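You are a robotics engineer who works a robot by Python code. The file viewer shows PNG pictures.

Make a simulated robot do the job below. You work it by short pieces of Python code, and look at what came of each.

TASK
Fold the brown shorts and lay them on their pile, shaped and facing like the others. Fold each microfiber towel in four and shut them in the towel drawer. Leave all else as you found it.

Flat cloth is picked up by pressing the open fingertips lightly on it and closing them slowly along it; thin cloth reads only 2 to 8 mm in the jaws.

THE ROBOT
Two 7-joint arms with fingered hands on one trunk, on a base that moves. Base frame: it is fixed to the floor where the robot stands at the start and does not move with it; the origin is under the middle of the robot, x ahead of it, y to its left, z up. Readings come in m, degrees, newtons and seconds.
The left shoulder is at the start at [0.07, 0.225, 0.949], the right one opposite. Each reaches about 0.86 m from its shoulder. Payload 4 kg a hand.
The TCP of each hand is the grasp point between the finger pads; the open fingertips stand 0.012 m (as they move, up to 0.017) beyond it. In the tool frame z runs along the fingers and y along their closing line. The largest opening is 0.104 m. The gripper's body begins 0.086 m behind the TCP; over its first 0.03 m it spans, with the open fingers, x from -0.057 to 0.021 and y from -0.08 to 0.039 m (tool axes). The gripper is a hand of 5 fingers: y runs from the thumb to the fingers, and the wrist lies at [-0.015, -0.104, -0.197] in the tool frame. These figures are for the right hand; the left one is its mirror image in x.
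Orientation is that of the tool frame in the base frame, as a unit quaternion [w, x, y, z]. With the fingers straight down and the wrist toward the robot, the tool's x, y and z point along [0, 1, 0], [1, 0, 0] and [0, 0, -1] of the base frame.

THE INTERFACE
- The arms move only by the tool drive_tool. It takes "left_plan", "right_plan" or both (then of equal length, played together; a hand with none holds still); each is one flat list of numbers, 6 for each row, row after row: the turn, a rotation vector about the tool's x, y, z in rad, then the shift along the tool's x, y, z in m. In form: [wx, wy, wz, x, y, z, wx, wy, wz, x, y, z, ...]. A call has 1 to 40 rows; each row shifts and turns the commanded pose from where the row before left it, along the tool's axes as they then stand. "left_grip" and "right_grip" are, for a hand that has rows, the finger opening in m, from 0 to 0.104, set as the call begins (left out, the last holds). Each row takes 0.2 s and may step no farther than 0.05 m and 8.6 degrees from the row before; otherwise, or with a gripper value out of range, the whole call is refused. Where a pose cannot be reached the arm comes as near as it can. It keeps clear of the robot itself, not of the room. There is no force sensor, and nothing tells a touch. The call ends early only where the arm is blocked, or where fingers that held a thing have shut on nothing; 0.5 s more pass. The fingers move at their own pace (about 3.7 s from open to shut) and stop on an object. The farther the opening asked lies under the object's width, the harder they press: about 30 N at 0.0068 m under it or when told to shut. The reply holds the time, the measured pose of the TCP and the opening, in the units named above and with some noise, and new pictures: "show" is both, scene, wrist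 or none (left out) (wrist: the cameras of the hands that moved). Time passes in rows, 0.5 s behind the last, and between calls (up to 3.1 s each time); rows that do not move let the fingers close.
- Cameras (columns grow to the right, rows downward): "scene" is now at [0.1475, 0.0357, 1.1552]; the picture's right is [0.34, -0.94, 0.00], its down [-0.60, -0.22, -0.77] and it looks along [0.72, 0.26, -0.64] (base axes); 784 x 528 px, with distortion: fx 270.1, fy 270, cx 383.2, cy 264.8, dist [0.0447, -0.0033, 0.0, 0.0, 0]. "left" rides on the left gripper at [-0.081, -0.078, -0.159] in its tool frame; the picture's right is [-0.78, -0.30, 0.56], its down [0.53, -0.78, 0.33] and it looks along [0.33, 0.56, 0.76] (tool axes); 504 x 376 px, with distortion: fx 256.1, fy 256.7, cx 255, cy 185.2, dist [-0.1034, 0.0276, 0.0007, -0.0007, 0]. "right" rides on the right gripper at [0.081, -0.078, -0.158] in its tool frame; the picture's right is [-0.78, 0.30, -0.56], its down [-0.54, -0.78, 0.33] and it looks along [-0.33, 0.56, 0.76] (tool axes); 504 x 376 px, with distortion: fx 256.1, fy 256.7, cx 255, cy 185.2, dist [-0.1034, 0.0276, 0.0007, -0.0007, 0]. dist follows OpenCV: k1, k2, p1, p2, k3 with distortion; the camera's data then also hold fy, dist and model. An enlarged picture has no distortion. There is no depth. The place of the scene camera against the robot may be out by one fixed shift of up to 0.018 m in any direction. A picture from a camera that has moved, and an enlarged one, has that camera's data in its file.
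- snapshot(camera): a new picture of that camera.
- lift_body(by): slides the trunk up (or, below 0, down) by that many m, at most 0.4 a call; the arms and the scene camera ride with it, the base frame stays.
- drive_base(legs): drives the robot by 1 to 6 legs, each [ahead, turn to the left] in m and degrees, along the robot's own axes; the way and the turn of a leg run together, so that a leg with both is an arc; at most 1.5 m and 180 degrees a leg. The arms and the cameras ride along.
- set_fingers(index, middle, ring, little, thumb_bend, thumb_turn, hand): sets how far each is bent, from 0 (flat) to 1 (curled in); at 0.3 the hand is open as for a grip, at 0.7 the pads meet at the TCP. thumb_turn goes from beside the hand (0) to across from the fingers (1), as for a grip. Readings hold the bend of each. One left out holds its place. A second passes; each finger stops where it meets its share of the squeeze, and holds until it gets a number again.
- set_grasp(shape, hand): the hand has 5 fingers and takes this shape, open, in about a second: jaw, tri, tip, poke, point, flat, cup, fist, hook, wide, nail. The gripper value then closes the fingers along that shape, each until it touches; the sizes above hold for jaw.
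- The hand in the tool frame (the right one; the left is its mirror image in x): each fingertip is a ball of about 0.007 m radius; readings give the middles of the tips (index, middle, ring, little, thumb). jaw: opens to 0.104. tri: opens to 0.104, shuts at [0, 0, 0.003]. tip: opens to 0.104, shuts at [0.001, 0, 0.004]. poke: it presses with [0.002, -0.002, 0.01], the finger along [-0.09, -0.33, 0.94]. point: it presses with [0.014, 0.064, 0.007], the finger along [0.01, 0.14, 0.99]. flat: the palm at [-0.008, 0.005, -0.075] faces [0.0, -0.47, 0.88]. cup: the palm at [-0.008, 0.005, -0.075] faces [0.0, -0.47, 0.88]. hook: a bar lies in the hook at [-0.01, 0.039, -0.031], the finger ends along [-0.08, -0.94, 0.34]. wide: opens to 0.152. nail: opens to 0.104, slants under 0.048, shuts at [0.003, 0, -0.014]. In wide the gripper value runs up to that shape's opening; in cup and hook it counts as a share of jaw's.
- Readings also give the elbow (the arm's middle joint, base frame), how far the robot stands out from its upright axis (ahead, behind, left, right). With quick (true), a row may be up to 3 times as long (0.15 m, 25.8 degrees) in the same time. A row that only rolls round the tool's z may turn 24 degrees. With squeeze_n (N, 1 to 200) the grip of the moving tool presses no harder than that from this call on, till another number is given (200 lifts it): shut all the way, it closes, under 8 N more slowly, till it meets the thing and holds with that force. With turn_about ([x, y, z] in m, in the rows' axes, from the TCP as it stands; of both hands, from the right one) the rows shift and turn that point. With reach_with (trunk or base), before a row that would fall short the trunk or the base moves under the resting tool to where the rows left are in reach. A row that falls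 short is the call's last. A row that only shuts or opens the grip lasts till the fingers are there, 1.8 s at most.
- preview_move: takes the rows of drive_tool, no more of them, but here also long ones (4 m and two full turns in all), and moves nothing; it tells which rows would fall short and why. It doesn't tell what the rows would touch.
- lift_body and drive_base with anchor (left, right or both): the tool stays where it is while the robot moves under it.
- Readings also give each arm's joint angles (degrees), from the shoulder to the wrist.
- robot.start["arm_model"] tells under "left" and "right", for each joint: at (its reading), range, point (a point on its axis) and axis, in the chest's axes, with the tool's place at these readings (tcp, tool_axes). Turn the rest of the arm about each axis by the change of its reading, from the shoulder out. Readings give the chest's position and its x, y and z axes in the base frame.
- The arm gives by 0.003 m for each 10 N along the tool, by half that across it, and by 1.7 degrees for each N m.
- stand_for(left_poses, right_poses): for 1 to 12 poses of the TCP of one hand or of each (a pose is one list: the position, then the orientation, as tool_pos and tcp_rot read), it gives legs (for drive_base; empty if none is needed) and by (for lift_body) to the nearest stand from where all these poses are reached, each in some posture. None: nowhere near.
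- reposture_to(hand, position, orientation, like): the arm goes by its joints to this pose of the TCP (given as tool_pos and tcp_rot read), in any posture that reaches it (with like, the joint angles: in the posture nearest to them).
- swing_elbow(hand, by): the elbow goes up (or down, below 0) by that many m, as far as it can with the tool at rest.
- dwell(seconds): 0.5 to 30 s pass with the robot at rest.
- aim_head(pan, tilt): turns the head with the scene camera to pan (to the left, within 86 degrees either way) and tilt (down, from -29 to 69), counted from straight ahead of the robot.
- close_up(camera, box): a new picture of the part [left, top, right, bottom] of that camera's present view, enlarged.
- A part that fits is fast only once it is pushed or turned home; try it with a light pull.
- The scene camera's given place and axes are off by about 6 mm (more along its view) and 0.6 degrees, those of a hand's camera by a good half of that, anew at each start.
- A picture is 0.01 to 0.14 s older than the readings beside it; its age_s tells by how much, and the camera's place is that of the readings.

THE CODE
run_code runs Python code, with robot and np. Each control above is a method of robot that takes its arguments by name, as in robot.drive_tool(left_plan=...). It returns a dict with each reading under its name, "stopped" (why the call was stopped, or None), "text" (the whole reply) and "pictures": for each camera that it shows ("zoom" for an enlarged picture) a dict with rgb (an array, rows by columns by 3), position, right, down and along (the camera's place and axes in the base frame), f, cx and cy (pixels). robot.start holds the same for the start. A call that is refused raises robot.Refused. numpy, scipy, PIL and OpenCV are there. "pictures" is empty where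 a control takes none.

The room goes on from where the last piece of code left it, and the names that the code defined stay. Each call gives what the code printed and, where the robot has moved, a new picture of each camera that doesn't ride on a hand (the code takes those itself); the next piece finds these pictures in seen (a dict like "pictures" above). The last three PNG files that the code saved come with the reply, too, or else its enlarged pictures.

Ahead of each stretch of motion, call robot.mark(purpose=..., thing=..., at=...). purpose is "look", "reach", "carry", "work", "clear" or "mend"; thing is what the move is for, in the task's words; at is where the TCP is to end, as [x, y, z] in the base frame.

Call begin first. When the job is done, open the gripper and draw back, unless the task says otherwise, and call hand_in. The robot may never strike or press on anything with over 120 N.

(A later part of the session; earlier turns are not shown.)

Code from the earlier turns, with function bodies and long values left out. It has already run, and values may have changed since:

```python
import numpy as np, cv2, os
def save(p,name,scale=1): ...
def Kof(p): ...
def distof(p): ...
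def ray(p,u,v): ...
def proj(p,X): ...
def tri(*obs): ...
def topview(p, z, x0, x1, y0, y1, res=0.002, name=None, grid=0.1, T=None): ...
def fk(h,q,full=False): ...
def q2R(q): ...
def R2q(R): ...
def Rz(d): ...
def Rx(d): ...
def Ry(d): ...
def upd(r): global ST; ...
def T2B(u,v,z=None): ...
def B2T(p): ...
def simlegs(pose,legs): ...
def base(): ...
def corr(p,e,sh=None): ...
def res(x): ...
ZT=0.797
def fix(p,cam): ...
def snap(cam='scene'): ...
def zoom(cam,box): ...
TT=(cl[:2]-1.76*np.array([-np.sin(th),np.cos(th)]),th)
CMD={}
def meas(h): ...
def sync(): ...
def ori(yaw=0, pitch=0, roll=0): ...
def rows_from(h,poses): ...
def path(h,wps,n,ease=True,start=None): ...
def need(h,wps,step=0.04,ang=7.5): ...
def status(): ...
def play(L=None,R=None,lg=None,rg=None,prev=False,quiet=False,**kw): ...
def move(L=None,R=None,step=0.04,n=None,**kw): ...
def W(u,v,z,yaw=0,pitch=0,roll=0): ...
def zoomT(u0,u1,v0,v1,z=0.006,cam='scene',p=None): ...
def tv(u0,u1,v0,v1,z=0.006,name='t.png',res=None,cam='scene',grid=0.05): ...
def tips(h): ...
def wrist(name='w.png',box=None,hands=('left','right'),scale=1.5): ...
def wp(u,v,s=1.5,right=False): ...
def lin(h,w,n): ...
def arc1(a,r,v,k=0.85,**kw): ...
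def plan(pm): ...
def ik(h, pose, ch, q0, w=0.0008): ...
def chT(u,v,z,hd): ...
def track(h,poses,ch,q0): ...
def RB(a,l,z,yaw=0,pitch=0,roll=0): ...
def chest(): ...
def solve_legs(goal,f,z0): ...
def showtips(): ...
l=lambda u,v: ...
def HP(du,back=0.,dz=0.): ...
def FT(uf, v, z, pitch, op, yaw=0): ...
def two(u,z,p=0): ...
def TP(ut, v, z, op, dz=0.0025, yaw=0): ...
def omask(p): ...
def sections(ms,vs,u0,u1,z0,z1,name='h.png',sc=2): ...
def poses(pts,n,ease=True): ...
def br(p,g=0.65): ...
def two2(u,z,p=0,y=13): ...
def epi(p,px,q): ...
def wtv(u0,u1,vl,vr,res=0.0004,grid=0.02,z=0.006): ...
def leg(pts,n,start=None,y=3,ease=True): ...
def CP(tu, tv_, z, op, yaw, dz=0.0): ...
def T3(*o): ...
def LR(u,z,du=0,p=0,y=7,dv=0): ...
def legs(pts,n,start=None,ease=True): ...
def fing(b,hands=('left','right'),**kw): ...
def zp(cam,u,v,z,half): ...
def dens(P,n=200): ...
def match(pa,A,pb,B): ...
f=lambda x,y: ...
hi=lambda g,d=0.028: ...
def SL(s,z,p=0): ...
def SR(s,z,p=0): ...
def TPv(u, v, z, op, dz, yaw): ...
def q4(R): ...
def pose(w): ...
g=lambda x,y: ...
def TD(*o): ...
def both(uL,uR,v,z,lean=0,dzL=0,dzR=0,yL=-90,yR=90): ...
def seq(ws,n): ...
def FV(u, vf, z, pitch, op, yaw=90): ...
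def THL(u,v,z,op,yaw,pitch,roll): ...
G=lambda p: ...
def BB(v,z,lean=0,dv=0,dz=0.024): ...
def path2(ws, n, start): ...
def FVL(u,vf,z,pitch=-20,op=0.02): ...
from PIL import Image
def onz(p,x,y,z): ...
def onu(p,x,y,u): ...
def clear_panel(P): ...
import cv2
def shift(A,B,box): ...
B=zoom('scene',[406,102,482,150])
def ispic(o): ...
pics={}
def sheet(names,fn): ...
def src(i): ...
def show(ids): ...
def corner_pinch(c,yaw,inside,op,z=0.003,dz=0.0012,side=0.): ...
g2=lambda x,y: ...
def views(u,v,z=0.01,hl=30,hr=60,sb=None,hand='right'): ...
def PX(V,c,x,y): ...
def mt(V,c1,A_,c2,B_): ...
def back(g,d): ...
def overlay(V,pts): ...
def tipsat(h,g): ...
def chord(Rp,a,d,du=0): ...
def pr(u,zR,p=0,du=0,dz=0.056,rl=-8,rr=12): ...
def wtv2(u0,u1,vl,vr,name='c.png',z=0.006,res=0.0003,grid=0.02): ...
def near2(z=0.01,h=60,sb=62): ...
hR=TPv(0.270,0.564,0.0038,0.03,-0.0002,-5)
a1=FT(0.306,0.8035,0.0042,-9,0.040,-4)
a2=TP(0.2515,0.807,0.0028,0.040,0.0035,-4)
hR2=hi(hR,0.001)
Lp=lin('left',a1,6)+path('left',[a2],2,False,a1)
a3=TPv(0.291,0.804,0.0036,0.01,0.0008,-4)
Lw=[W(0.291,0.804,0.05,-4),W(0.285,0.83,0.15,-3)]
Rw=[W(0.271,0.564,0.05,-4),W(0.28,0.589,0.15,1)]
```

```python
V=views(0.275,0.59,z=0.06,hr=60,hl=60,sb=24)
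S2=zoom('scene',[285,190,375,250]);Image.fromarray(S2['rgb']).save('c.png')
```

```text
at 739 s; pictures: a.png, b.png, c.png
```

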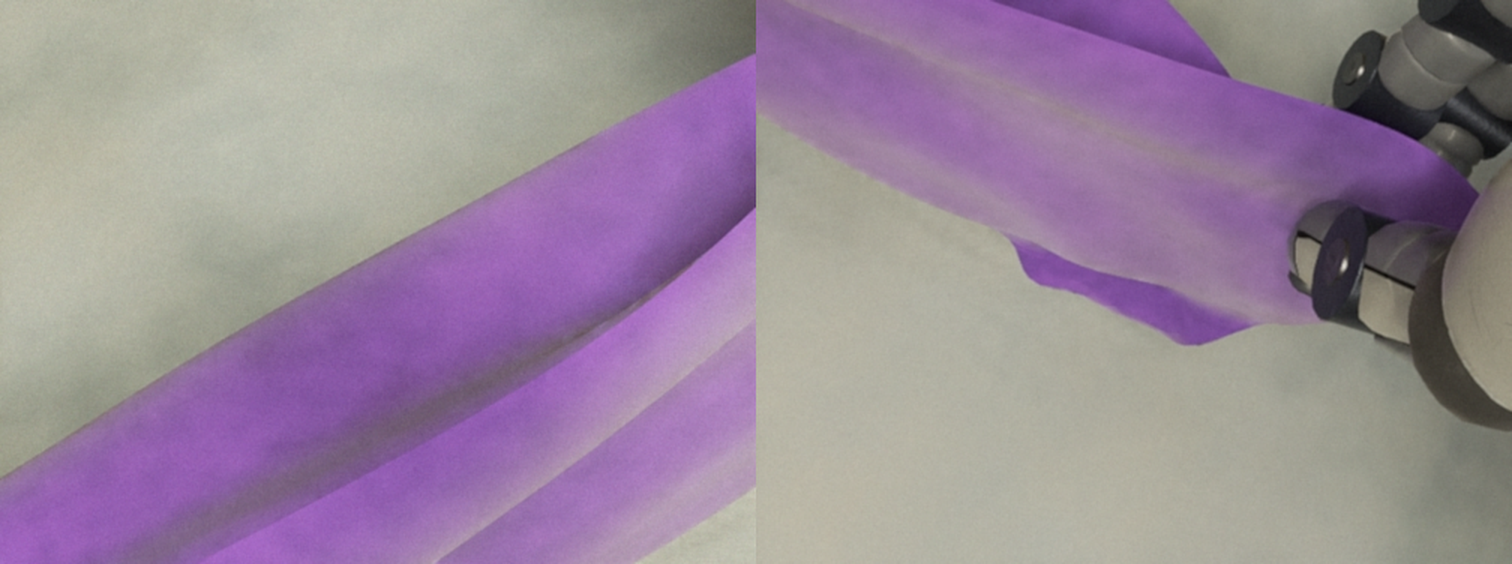

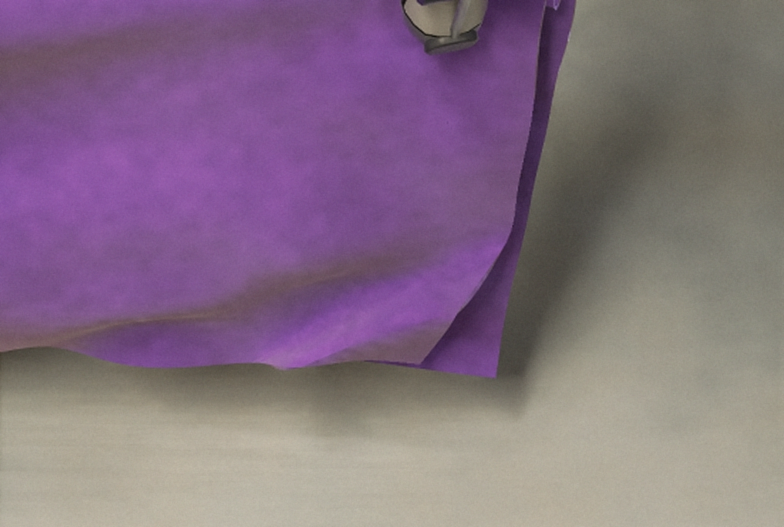

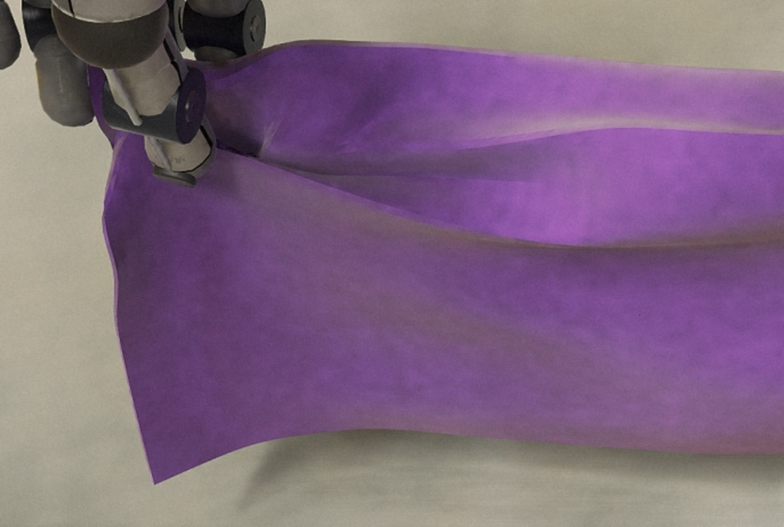

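```python
def two3(u,z,p,vc,half=0.12,yl=-6,yr=6,du=0.): return (W(u+du,vc+half,z,yl,p),W(u-du,vc-half,z,yr,p))
for vc,u0,yl,yr in [(1.0,0.115,0,15),(0.99,0.13,0,20)]:
    k=dict(vc=vc,yl=yl,yr=yr)
    A_=path2([two3(0.21,0.15,0,vc=0.87,yl=-2,yr=8),two3(u0-0.004,0.118,-3,**k)],13,(CMD['left'],CMD['right']))
    B_=path2([two3(u0+0.006,0.093,-4,**k),two3(u0+0.036,0.070,-10,**k),two3(u0+0.075,0.042,-20,**k),two3(u0+0.10,0.031,-30,**k)],13,(A_[0][-1],A_[1][-1]))
    Lp,Rp=A_[0]+B_[0],A_[1]+B_[1]
    r=play(Lp,Rp,prev=True)
    if 'every row is in reach' in r['text']: break
print(vc,u0)
Lq=snap('left');print(T3((S2,155,484),(Lq,*np.ravel(proj(Lq,T2B(0.25,0.84,ZT+0.05))))))
```

```text
every row is in reach
left fingertips at the last pose, as now bent (base frame): [[0.717, 1.088, 0.821], [0.713, 1.107, 0.822], [0.708, 1.122, 0.827], [0.714, 1.137, 0.837], [0.701, 1.093, 0.83]]
right fingertips at the last pose, as now bent (base frame): [[0.746, 0.864, 0.82], [0.754, 0.849, 0.82], [0.756, 0.832, 0.828], [0.77, 0.821, 0.837], [0.735, 0.854, 0.83]]
1.0 0.115
(array([0.2504, 0.8503, 0.0461]), array([0.0086, 0.0086]))
at 739 s; pictures: scene
```

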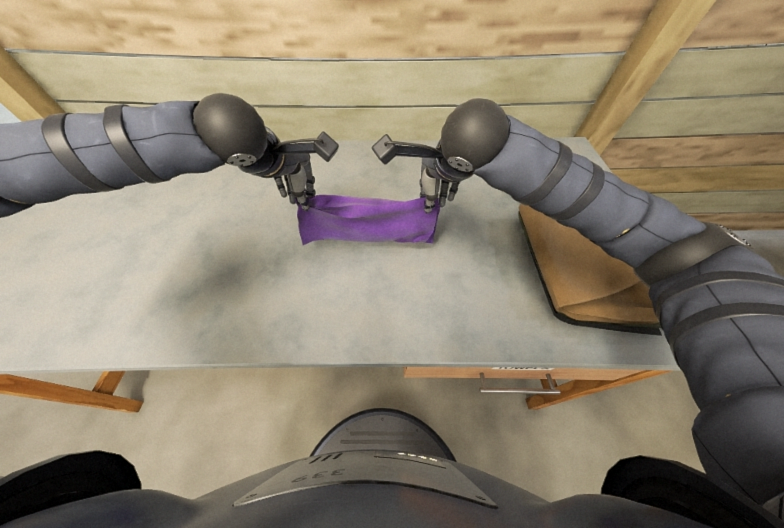

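```python
k=dict(vc=1.0,yl=0,yr=10);u0=0.115
A_=path2([two3(0.21,0.152,0,vc=0.87,yl=-2,yr=6),two3(u0-0.004,0.130,-3,**k)],13,(CMD['left'],CMD['right']))
B_=path2([two3(u0+0.004,0.100,-4,**k),two3(u0+0.034,0.076,-10,**k),two3(u0+0.078,0.045,-20,**k),two3(u0+0.108,0.032,-30,**k)],14,(A_[0][-1],A_[1][-1]))
Lp,Rp=A_[0]+B_[0],A_[1]+B_[1]
r=play(Lp,Rp,prev=True)
if 'every row is in reach' in r['text']:
    robot.mark(purpose='work',thing='purple microfiber towel',at=[float(x) for x in Rp[-1][0]])
    play(Lp,Rp);showtips()
    V=near2(z=0.01,h=130,sb=70)
```

```text
every row is in reach
left fingertips at the last pose, as now bent (base frame): [[0.725, 1.089, 0.823], [0.721, 1.108, 0.823], [0.716, 1.123, 0.828], [0.722, 1.138, 0.839], [0.709, 1.094, 0.831]]
right fingertips at the last pose, as now bent (base frame): [[0.754, 0.865, 0.821], [0.761, 0.85, 0.821], [0.762, 0.832, 0.829], [0.774, 0.82, 0.838], [0.743, 0.856, 0.831]]
left T [0.2236 1.1199 0.8287] err [ 0.0006 -0.0001 -0.0003] ang 0.4 open 0.0 bend [0.7, 0.7, 0.72, 0.72, 0.7, 1.0] q [84.3, 71.1, -97.9, 89.4, 85.8, -69.9, 19.5] elb [-0.0611  1.2124  1.124 ]
right T [0.2223 0.8817 0.829 ] err [-0.0007  0.0017 -0.    ] ang 0.4 open 0.0 bend [0.69, 0.69, 0.72, 0.71, 0.69, 1.0] q [77.3, -18.7, -88.4, 52.0, 70.9, -83.4, 61.3] elb [0.1126 0.5812 1.073 ]
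t 745.3 stopped None base [-0.2559  0.6815  1.1392] hdg -0.3
left [[0.227  1.1135 0.0187]
 [0.2261 1.1315 0.0186]
 [0.2221 1.148  0.025 ]
 [0.2122 1.12   0.027 ]] [[-0.0064, 0.0059, 0.0035], [0.0116, 0.0053, 0.004], [0.0281, -0.0013, 0.0004], [0.0425, 0.0015, -0.0122], [0.0002, -0.011, 0.0036]]
right [[0.224  0.8879 0.0173]
 [0.2291 0.8714 0.0178]
 [0.2274 0.8539 0.0246]
 [0.2124 0.88   0.0276]] [[0.0058, 0.0062, 0.0053], [-0.0114, 0.0078, 0.0038], [-0.0283, 0.0002, 0.0002], [-0.0429, 0.0036, -0.0117], [0.0001, -0.01, 0.0027]]
at 745 s; pictures: scene, a.png, b.png
```

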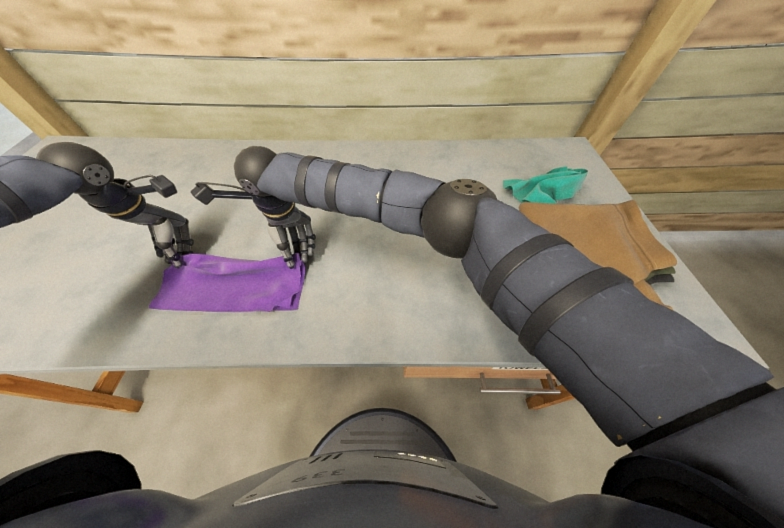

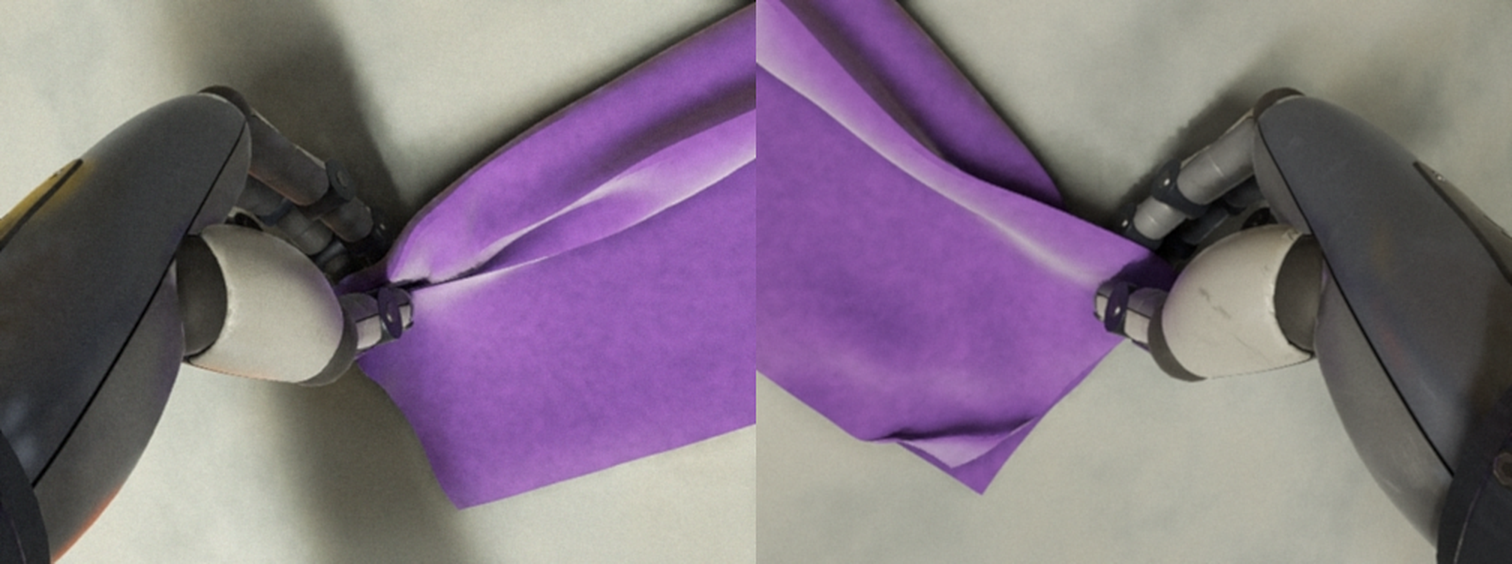

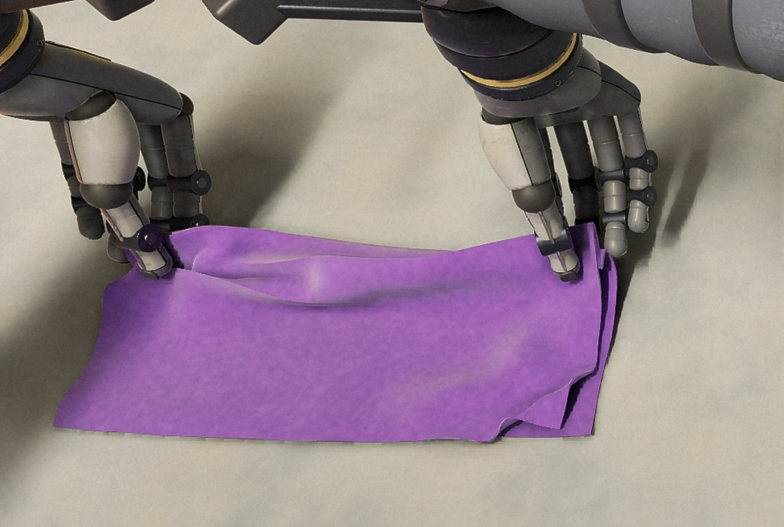

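```python
robot.mark(purpose='clear',thing='purple microfiber towel',at=[float(x) for x in T2B(0.28,0.88,ZT+0.09)])
a,b=two3(0.252,0.046,-30,**k);a2,b2=two3(0.278,0.066,-25,**k);a3,b3=two3(0.28,0.10,-14,**k)
Lp=lin('left',a,8)+path('left',[a2,a3],6,False,a);Rp=lin('right',b,8)+path('right',[b2,b3],6,False,b)
r=play(Lp,Rp,prev=True)
if 'every row is in reach' in r['text']:
    play(Lp,Rp,lg=0.05,rg=0.05)
    V=near2(z=0.01,h=130,sb=70)
    Z=tv(0.06,0.34,0.82,1.20,z=0.01,grid=0.02)
```

```text
right hand would fall short: row 7, 8, 9 (row 7: the arm would meet the robot's body; short by 0.004 m and 0.0 degrees; another posture of the arm reaches the last pose; with reach_with the robot looks for a place from which the rows are in reach)
left fingertips at the last pose, as now bent (base frame): [[0.783, 1.098, 0.891], [0.779, 1.116, 0.892], [0.772, 1.131, 0.896], [0.776, 1.146, 0.908], [0.766, 1.102, 0.895]]
right fingertips at the last pose, as now bent (base frame): [[0.811, 0.874, 0.891], [0.819, 0.859, 0.891], [0.818, 0.84, 0.897], [0.828, 0.828, 0.908], [0.799, 0.865, 0.897]]
at 745 s; pictures: scene
```

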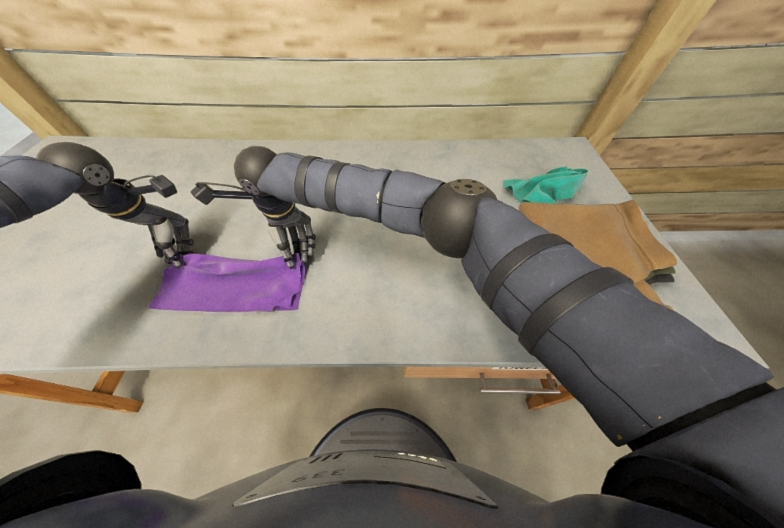

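```python
b=W(0.250,0.879,0.043,12,-21);b2=W(0.274,0.872,0.064,14,-14);b3=W(0.275,0.85,0.10,15,-5)
Rp=lin('right',b,8)+path('right',[b2,b3],6,False,b)
r=play(Lp,Rp,prev=True)
if 'every row is in reach' in r['text']:
    play(Lp,Rp,lg=0.05,rg=0.05)
    V=near2(z=0.01,h=130,sb=70)
    Z=tv(0.06,0.34,0.82,1.20,z=0.01,grid=0.02)
```

```text
every row is in reach
left fingertips at the last pose, as now bent (base frame): [[0.783, 1.098, 0.891], [0.779, 1.116, 0.892], [0.772, 1.131, 0.896], [0.776, 1.146, 0.908], [0.766, 1.102, 0.895]]
right fingertips at the last pose, as now bent (base frame): [[0.811, 0.844, 0.891], [0.82, 0.829, 0.892], [0.82, 0.811, 0.897], [0.829, 0.798, 0.909], [0.799, 0.833, 0.895]]
left T [0.2803 1.1206 0.8968] err [ 0.0003  0.0006 -0.0002] ang 0.4 open 0.0493 bend [0.5, 0.51, 0.51, 0.5, 0.52, 1.0] q [88.2, 73.5, -92.0, 92.5, 81.2, -64.4, 21.2] elb [-0.0736  1.2172  1.133 ]
right T [0.274  0.8512 0.8971] err [-0.001   0.0012  0.0001] ang 0.3 open 0.0493 bend [0.51, 0.51, 0.51, 0.51, 0.52, 1.0] q [86.2, -5.5, -91.8, 78.1, 56.1, -76.9, 72.5] elb [0.1394 0.5076 1.115 ]
t 748.6 stopped None base [-0.2559  0.6814  1.1374] hdg -0.3
at 749 s; pictures: scene, a.png, b.png, t.png
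```

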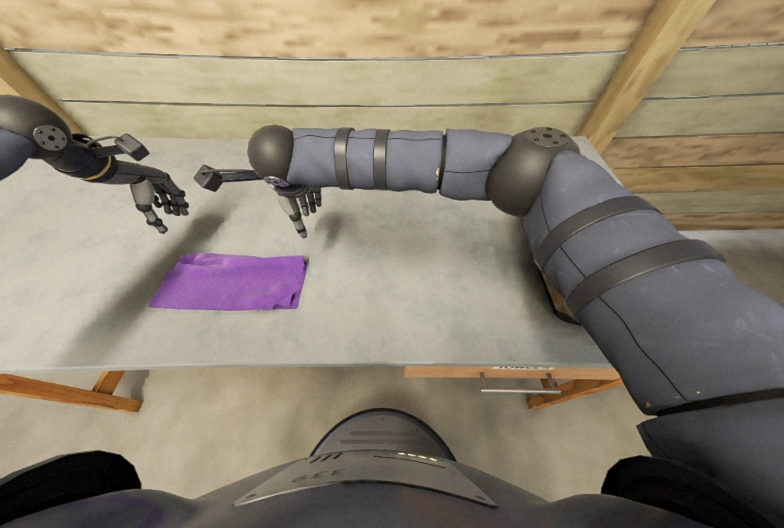

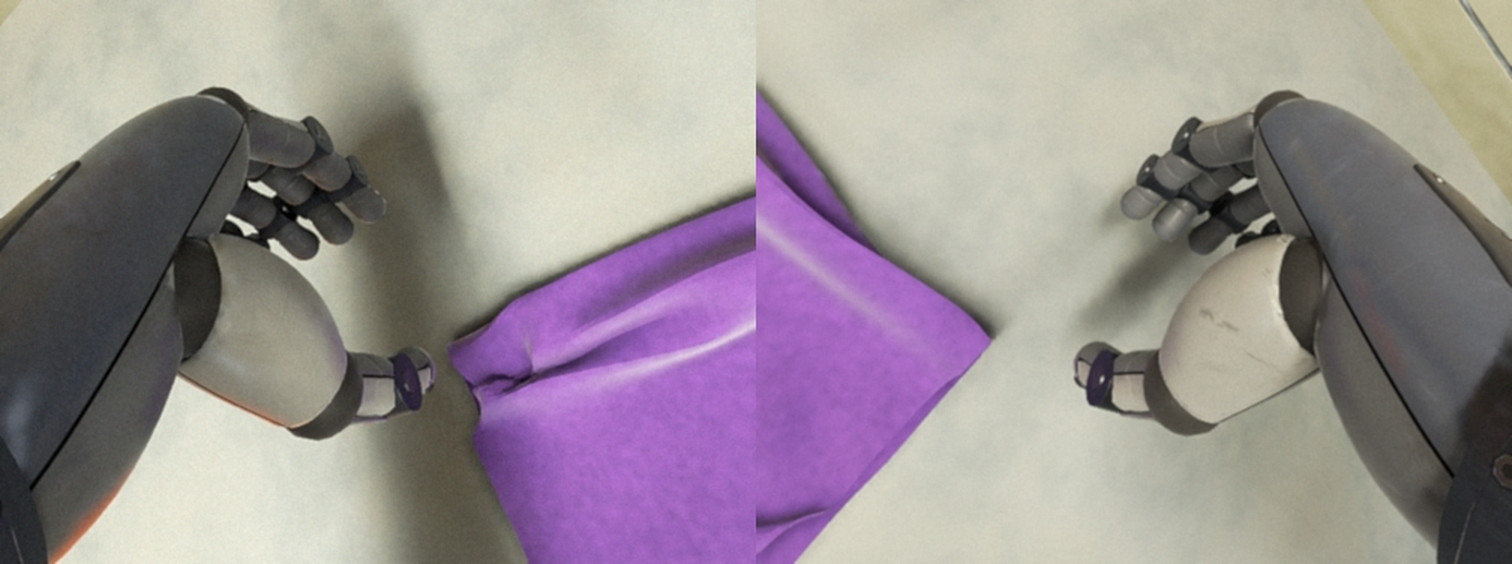

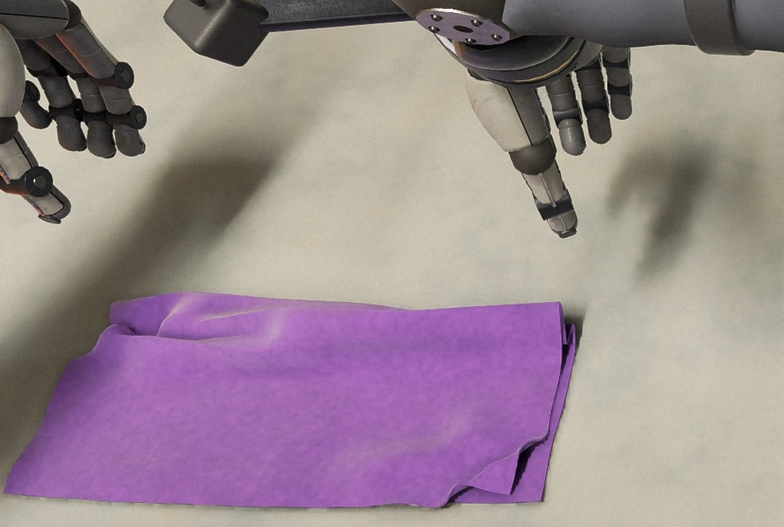

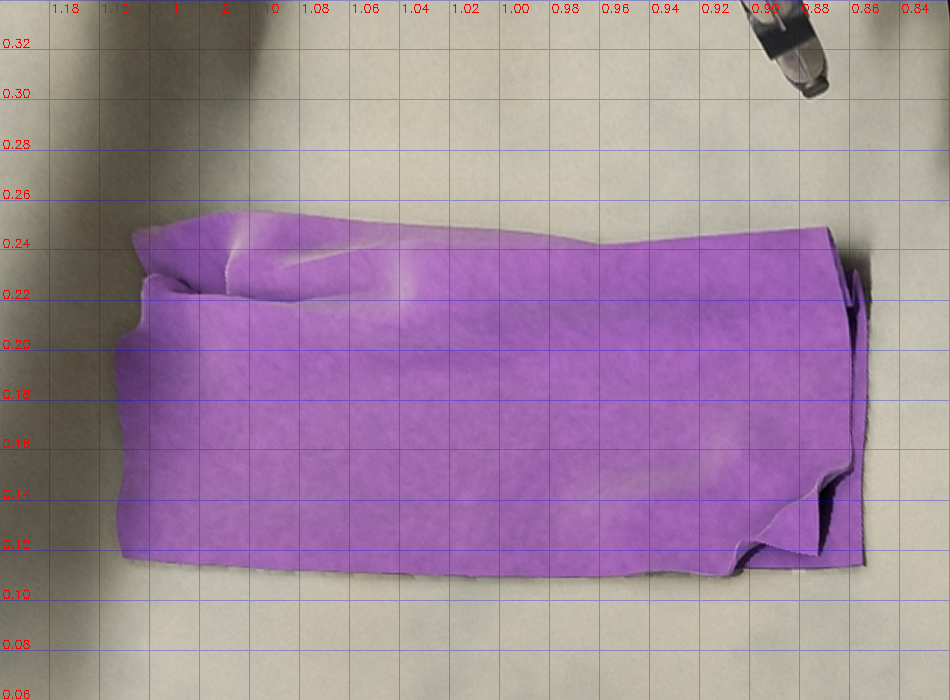

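```python
Z5r=pics['Z5r'];Zc=pics['Zc'];Zr=pics['Zr']
z5=lambda x,y:(Z5r,x-784,y-527);zc=lambda x,y:(Zc,x,y-527);zr=lambda x,y:(Zr,x-784,y)
print('tip',T3(z5(1190,771),zc(408,793),(B,70,274)),onz(*z5(1190,771),ZT+0.003))
print('edge kink',T3(z5(1184,808),zc(372,808),(B,52,333)))
print('arch top',T3(z5(1203,795),zc(384,800),(B,78,293)))
print('arch foot',T3(z5(1210,843),zc(373,858)))
print('c2?',T3(z5(1243,864),zc(380,858),zr(1195,298)),T3(z5(1392,913),zc(483,948),zr(1312,340)),T3(z5(1272,898),zc(388,899),zr(1212,328)))
print('far tip',T3(zc(645,840),zr(1377,211),(B,535,148)))
Image.fromarray(cv2.resize(Z5r['rgb'][170:420,380:760],None,fx=3,fy=3,interpolation=cv2.INTER_CUBIC)).save('a.png')
Image.fromarray(cv2.resize(Zc['rgb'][240:460,350:740],None,fx=3,fy=3,interpolation=cv2.INTER_CUBIC)).save('b.png')
topview(Z5r,ZT+0.005,0.36,0.62,0.08,0.40,0.0004,'t.png',T=TT,grid=0.02);
```

```text
tip (array([0.5448, 0.3311, 0.0021]), array([0.0068, 0.0117, 0.0049])) [0.5335 0.3344 0.8   ]
edge kink (array([0.4983, 0.3384, 0.0089]), array([0.0054, 0.0121, 0.0067]))
arch top (array([0.484 , 0.3315, 0.0297]), array([0.0035, 0.0092, 0.0058]))
arch foot (array([ 0.486 ,  0.3173, -0.0071]), array([0.0076, 0.0076]))
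c2? (array([0.4328, 0.3042, 0.031 ]), array([0.0115, 0.0055, 0.0063])) (array([0.4076, 0.2165, 0.0249]), array([0.0152, 0.0087, 0.0068])) (array([0.4176, 0.2857, 0.0187]), array([0.0115, 0.0077, 0.004 ]))
far tip (array([0.5565, 0.1823, 0.0458]), array([0.0067, 0.0026, 0.0086]))
at 749 s; pictures: a.png, b.png, t.png
```

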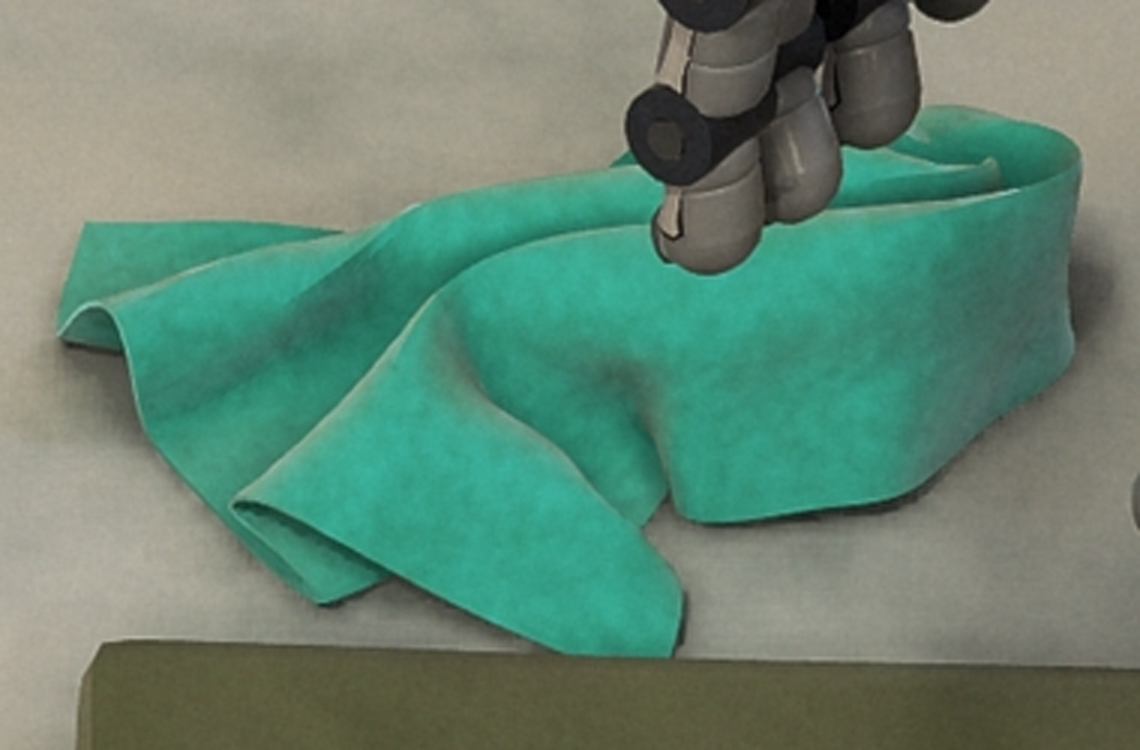

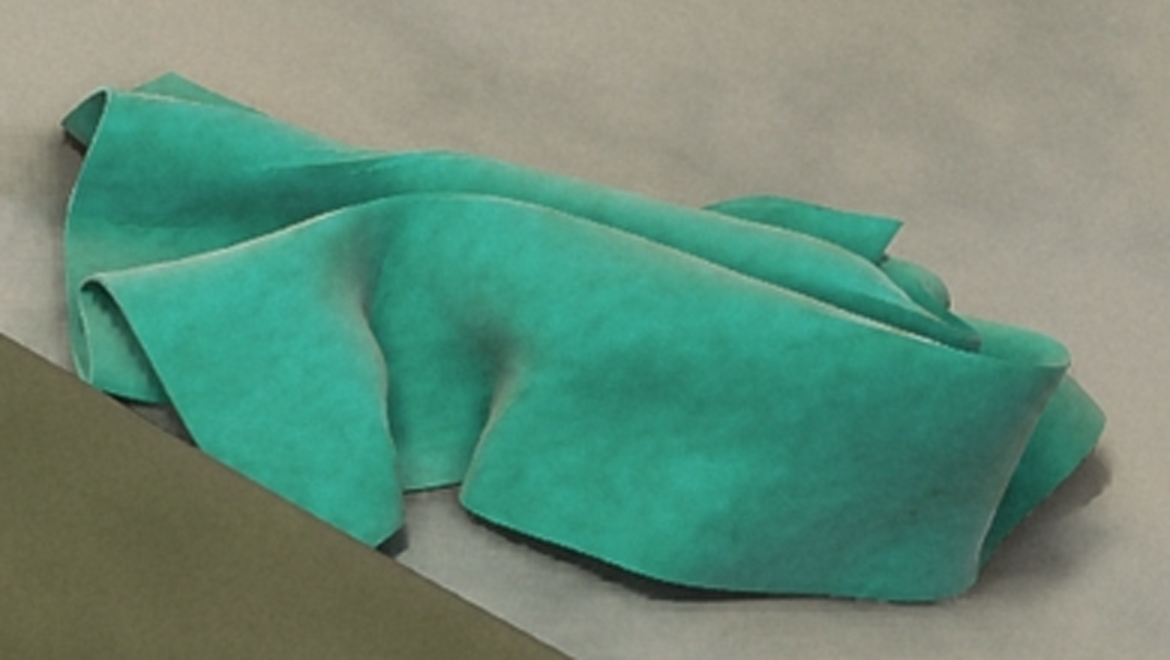

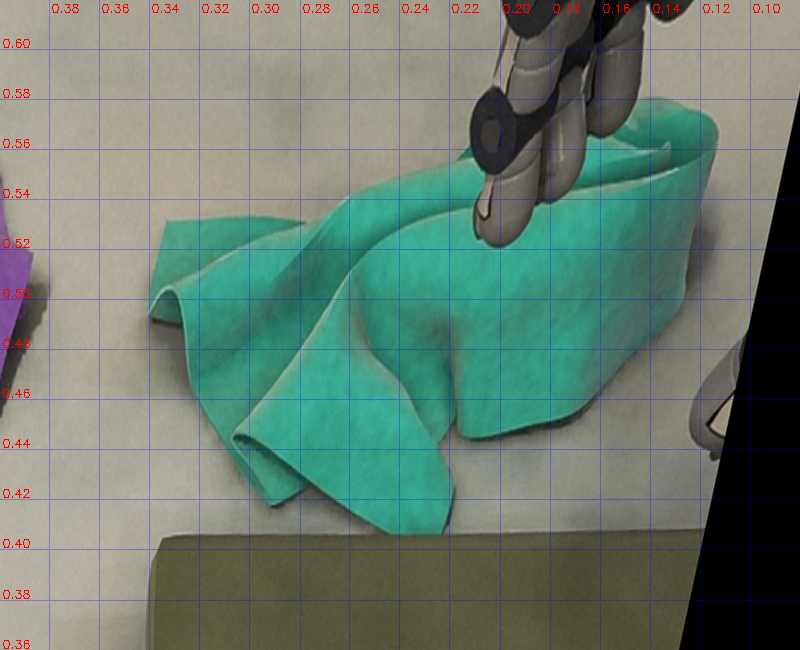

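```python
gR=TPv(0.490,0.313,0.0075,0.046,0.003,12)
Rw=[W(0.36,0.62,0.15,10,3),W(0.46,0.37,0.125,10,6),hi(gR,0.065)]
Lw=[W(0.26,1.03,0.16,-5,-4,-12),W(0.235,0.89,0.21,-5,0,-30)]
Lp,Rp=path('left',Lw,20),path('right',Rw,20)
r=play(Lp+[Lp[-1]]*4,Rp+path('right',[gR],4,start=Rp[-1]),prev=True)
if 'every row is in reach' in r['text']:
    robot.mark(purpose='reach',thing='teal microfiber towel',at=[float(x) for x in gR[0]])
    play(Lp,Rp,rg=0.046,lg=0.056);showtips()
    V=views(0.49,0.315,z=0.02,hr=75,hl=28,sb=24)
```

```text
every row is in reach
left fingertips at the last pose, as now bent (base frame): [[0.798, 0.864, 1.006], [0.797, 0.879, 0.998], [0.796, 0.894, 0.992], [0.798, 0.914, 0.996], [0.733, 0.866, 1.004]]
right fingertips at the last pose, as now bent (base frame): [[1.128, 0.353, 0.814], [1.133, 0.337, 0.814], [1.14, 0.322, 0.818], [1.146, 0.308, 0.83], [1.069, 0.325, 0.811]]
left T [0.2359 0.89   1.0065] err [ 0.0009 -0.     -0.0005] ang 0.3 open 0.0552 bend [0.48, 0.49, 0.48, 0.48, 0.48, 1.0] q [90.6, 75.6, -84.8, 122.1, 85.5, -49.3, 54.7] elb [-0.0852  1.2209  1.142 ]
right T [0.4904 0.3148 0.8811] err [0.0004 0.0018 0.0001] ang 0.4 open 0.0459 bend [0.52, 0.53, 0.52, 0.52, 0.52, 1.0] q [79.8, 41.0, -81.8, 48.8, 87.6, -46.2, -6.5] elb [0.0726 0.2546 1.096 ]
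t 753.1 stopped None base [-0.256   0.6812  1.1394] hdg -0.3
left [[0.2705 0.8796 0.2012]
 [0.2711 0.8954 0.1931]
 [0.2736 0.9098 0.1884]
 [0.1994 0.8913 0.2004]] [[-0.0058, 0.0353, 0.0048], [0.0119, 0.0346, 0.0038], [0.0268, 0.0359, 0.0006], [0.0418, 0.038, -0.0121], [-0.0004, -0.0365, 0.0028]]
right [[0.5187 0.3272 0.0748]
 [0.5219 0.3099 0.0742]
 [0.526  0.2957 0.0783]
 [0.4597 0.3081 0.0732]] [[0.0061, 0.0302, 0.0039], [-0.0115, 0.0296, 0.0044], [-0.0262, 0.0308, 0.0003], [-0.0432, 0.0319, -0.0117], [0.0, -0.0315, 0.0022]]
at 753 s; pictures: scene, a.png, b.png
```

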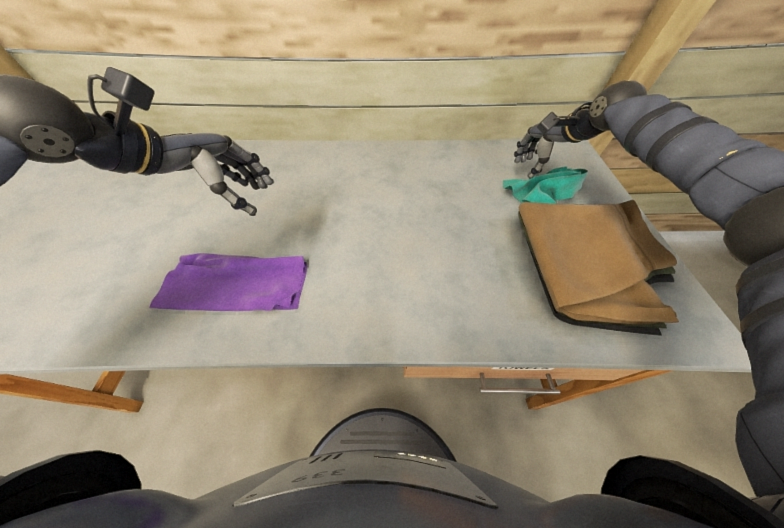

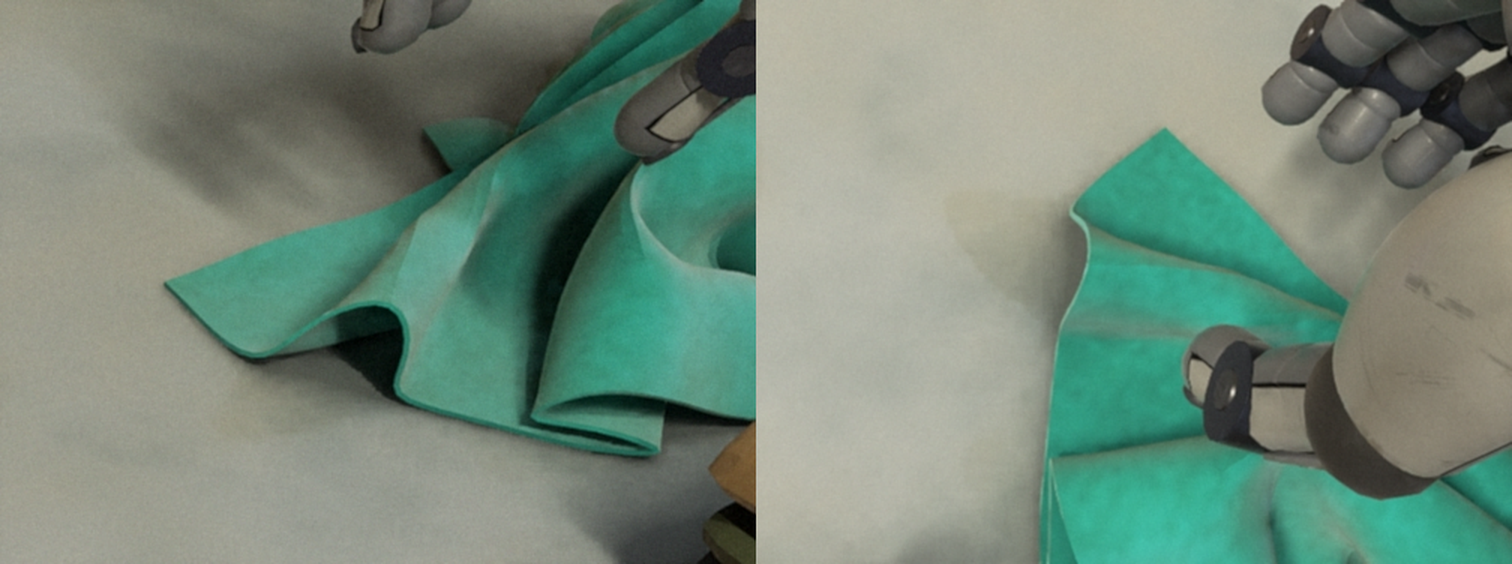

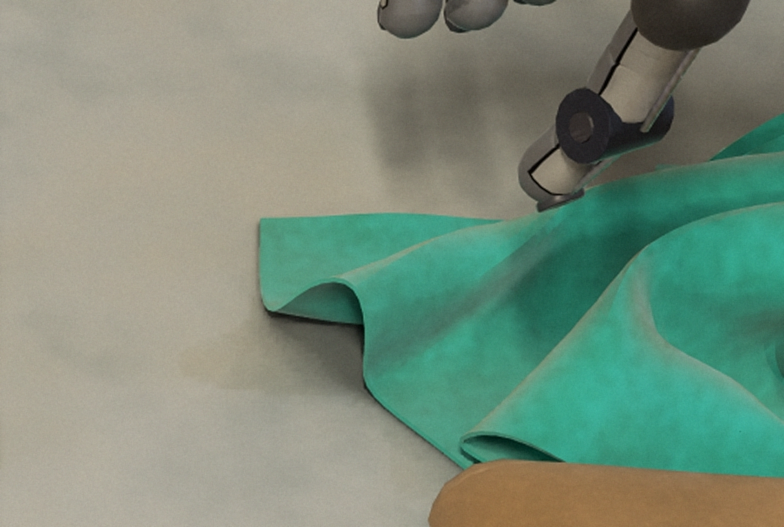

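```python
for n,l_,r_,s_ in [('tip',(165,283),(1165,128),(260,218)),('kink',(255,356),(1072,210),(268,310)),('top',(385,305),(1088,250),(345,282)),('foot',(400,397),(1060,330),(365,385)),('fold',(533,418),(1052,458),(460,440))]:
    print(n,T3(PX(V,'L',*l_),PX(V,'R',*r_)),T3(PX(V,'L',*l_),PX(V,'R',*r_),PX(V,'S',*s_))[0])
mt(V,'R',[(1150,248),(1220,270),(1290,300)],'L',[(370,290),(395,250),(420,212),(460,183),(500,150),(560,105)])
print([onz(V['right'],*PX(V,'R',*q)[1:],ZT+0.004)[:2] for q in [(1165,128),(1250,215),(1345,305)]])
overlay(V,tipsat('right',gR)+[(gR[0],(255,0,0))])
```

```text
tip (array([0.5363, 0.3304, 0.0036]), array([0.0001, 0.0001])) [0.5364 0.3311 0.0024]
kink (array([0.4968, 0.338 , 0.0056]), array([0.0004, 0.0004])) [0.4969 0.3388 0.0042]
top (array([0.4784, 0.3324, 0.0301]), array([0.0016, 0.0016])) [0.4785 0.3329 0.0284]
foot (array([0.468 , 0.3209, 0.0059]), array([0.0016, 0.0016])) [0.468  0.3214 0.0042]
fold (array([0.4433, 0.3051, 0.0086]), array([0.001, 0.001])) [0.4432 0.3058 0.0075]
[[0.4882 0.3218 0.0358 0.    ]
 [0.4743 0.3181 0.0775 0.    ]
 [0.4862 0.2959 0.0658 0.    ]]
[array([0.5362, 0.3305]), array([0.5334, 0.2928]), array([0.5321, 0.2498])]
at 753 s; pictures: a.png, b.png
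```

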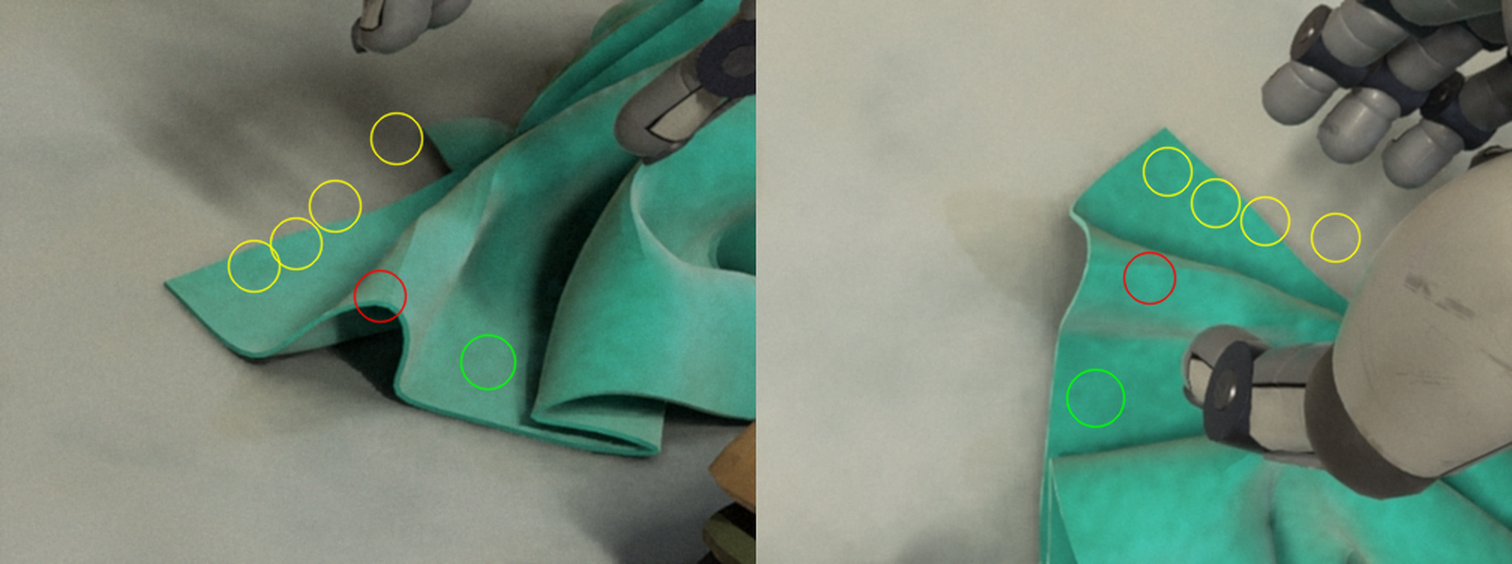

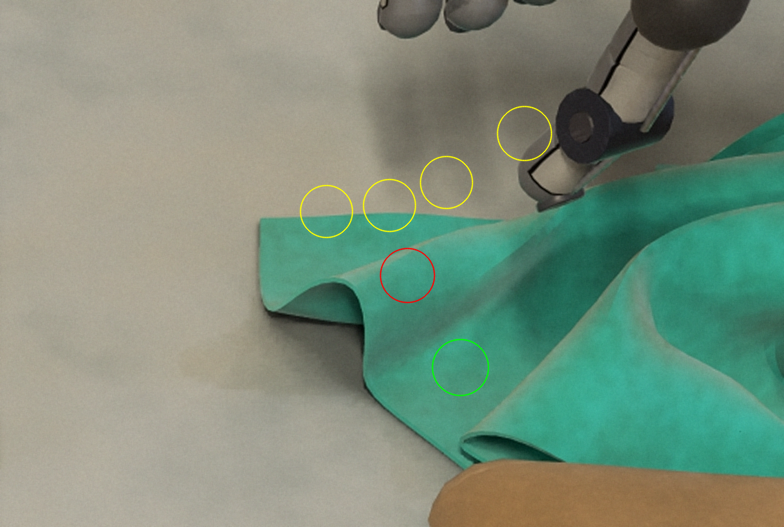

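```python
g0=TPv(0.4915,0.311,0.0046,0.046,-0.0006,12);g1=TPv(0.480,0.3095,0.0048,0.01,-0.0003,12)
play(None,path('right',[g0],6));showtips()
play(None,lin('right',g1,8)+[g1],rg=0.003);showtips()
V=views(0.485,0.315,z=0.02,hr=60,hl=22,sb=20)
```

```text
left T [0.2358 0.8903 1.0063] err [ 0.0008  0.0003 -0.0007] ang 0.3 open 0.0552 bend [0.48, 0.49, 0.48, 0.48, 0.48, 1.0] q [90.6, 75.6, -84.8, 122.1, 85.5, -49.2, 54.7] elb [-0.0852  1.2209  1.142 ]
right T [0.4924 0.3127 0.8131] err [0.0009 0.0017 0.0018] ang 0.5 open 0.0456 bend [0.52, 0.53, 0.52, 0.52, 0.52, 1.0] q [74.1, 33.9, -79.0, 35.5, 90.3, -44.8, -15.6] elb [0.0896 0.2885 1.065 ]
t 754.8 stopped None base [-0.2561  0.6814  1.1394] hdg -0.3
left [[0.2704 0.8799 0.201 ]
 [0.271  0.8957 0.1929]
 [0.2735 0.9101 0.1882]
 [0.1993 0.8916 0.2002]] [[-0.0058, 0.0353, 0.0048], [0.0119, 0.0346, 0.0038], [0.0268, 0.0359, 0.0006], [0.0418, 0.038, -0.0121], [-0.0004, -0.0365, 0.0028]]
right [[0.5206 0.3251 0.0051]
 [0.5233 0.3077 0.0046]
 [0.5281 0.2937 0.0085]
 [0.4616 0.306  0.0071]] [[0.0061, 0.0302, 0.0039], [-0.0115, 0.0292, 0.0043], [-0.0262, 0.0308, 0.0003], [-0.0432, 0.0319, -0.0117], [0.0, -0.0315, 0.0022]]
left T [0.2357 0.8905 1.0063] err [ 0.0007  0.0005 -0.0007] ang 0.3 open 0.0552 bend [0.48, 0.49, 0.48, 0.48, 0.48, 1.0] q [90.6, 75.6, -84.8, 122.1, 85.6, -49.3, 54.7] elb [-0.0852  1.2209  1.142 ]
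right T [0.4808 0.311  0.8134] err [0.0008 0.0015 0.0018] ang 0.3 open 0.0028 bend [0.69, 0.69, 0.71, 0.71, 0.69, 1.0] q [75.0, 37.6, -83.6, 41.9, 91.3, -43.3, -11.5] elb [0.079  0.2708 1.071 ]
t 757.1 stopped None base [-0.2563  0.6816  1.1392] hdg -0.3
left [[0.2702 0.8801 0.201 ]
 [0.2708 0.896  0.1929]
 [0.2733 0.9103 0.1882]
 [0.1992 0.8918 0.2002]] [[-0.0058, 0.0353, 0.0048], [0.0119, 0.0346, 0.0038], [0.0268, 0.0359, 0.0006], [0.0418, 0.038, -0.0121], [-0.0004, -0.0365, 0.0028]]
right [[0.4864 0.3186 0.005 ]
 [0.4924 0.301  0.0062]
 [0.4896 0.286  0.0087]
 [0.4743 0.3097 0.0072]] [[0.0062, 0.0071, 0.0044], [-0.0122, 0.0092, 0.0031], [-0.0263, 0.0033, 0.0006], [-0.0413, 0.0039, -0.0125], [0.0001, -0.0066, 0.0023]]
at 757 s; pictures: scene, a.png, b.png
```

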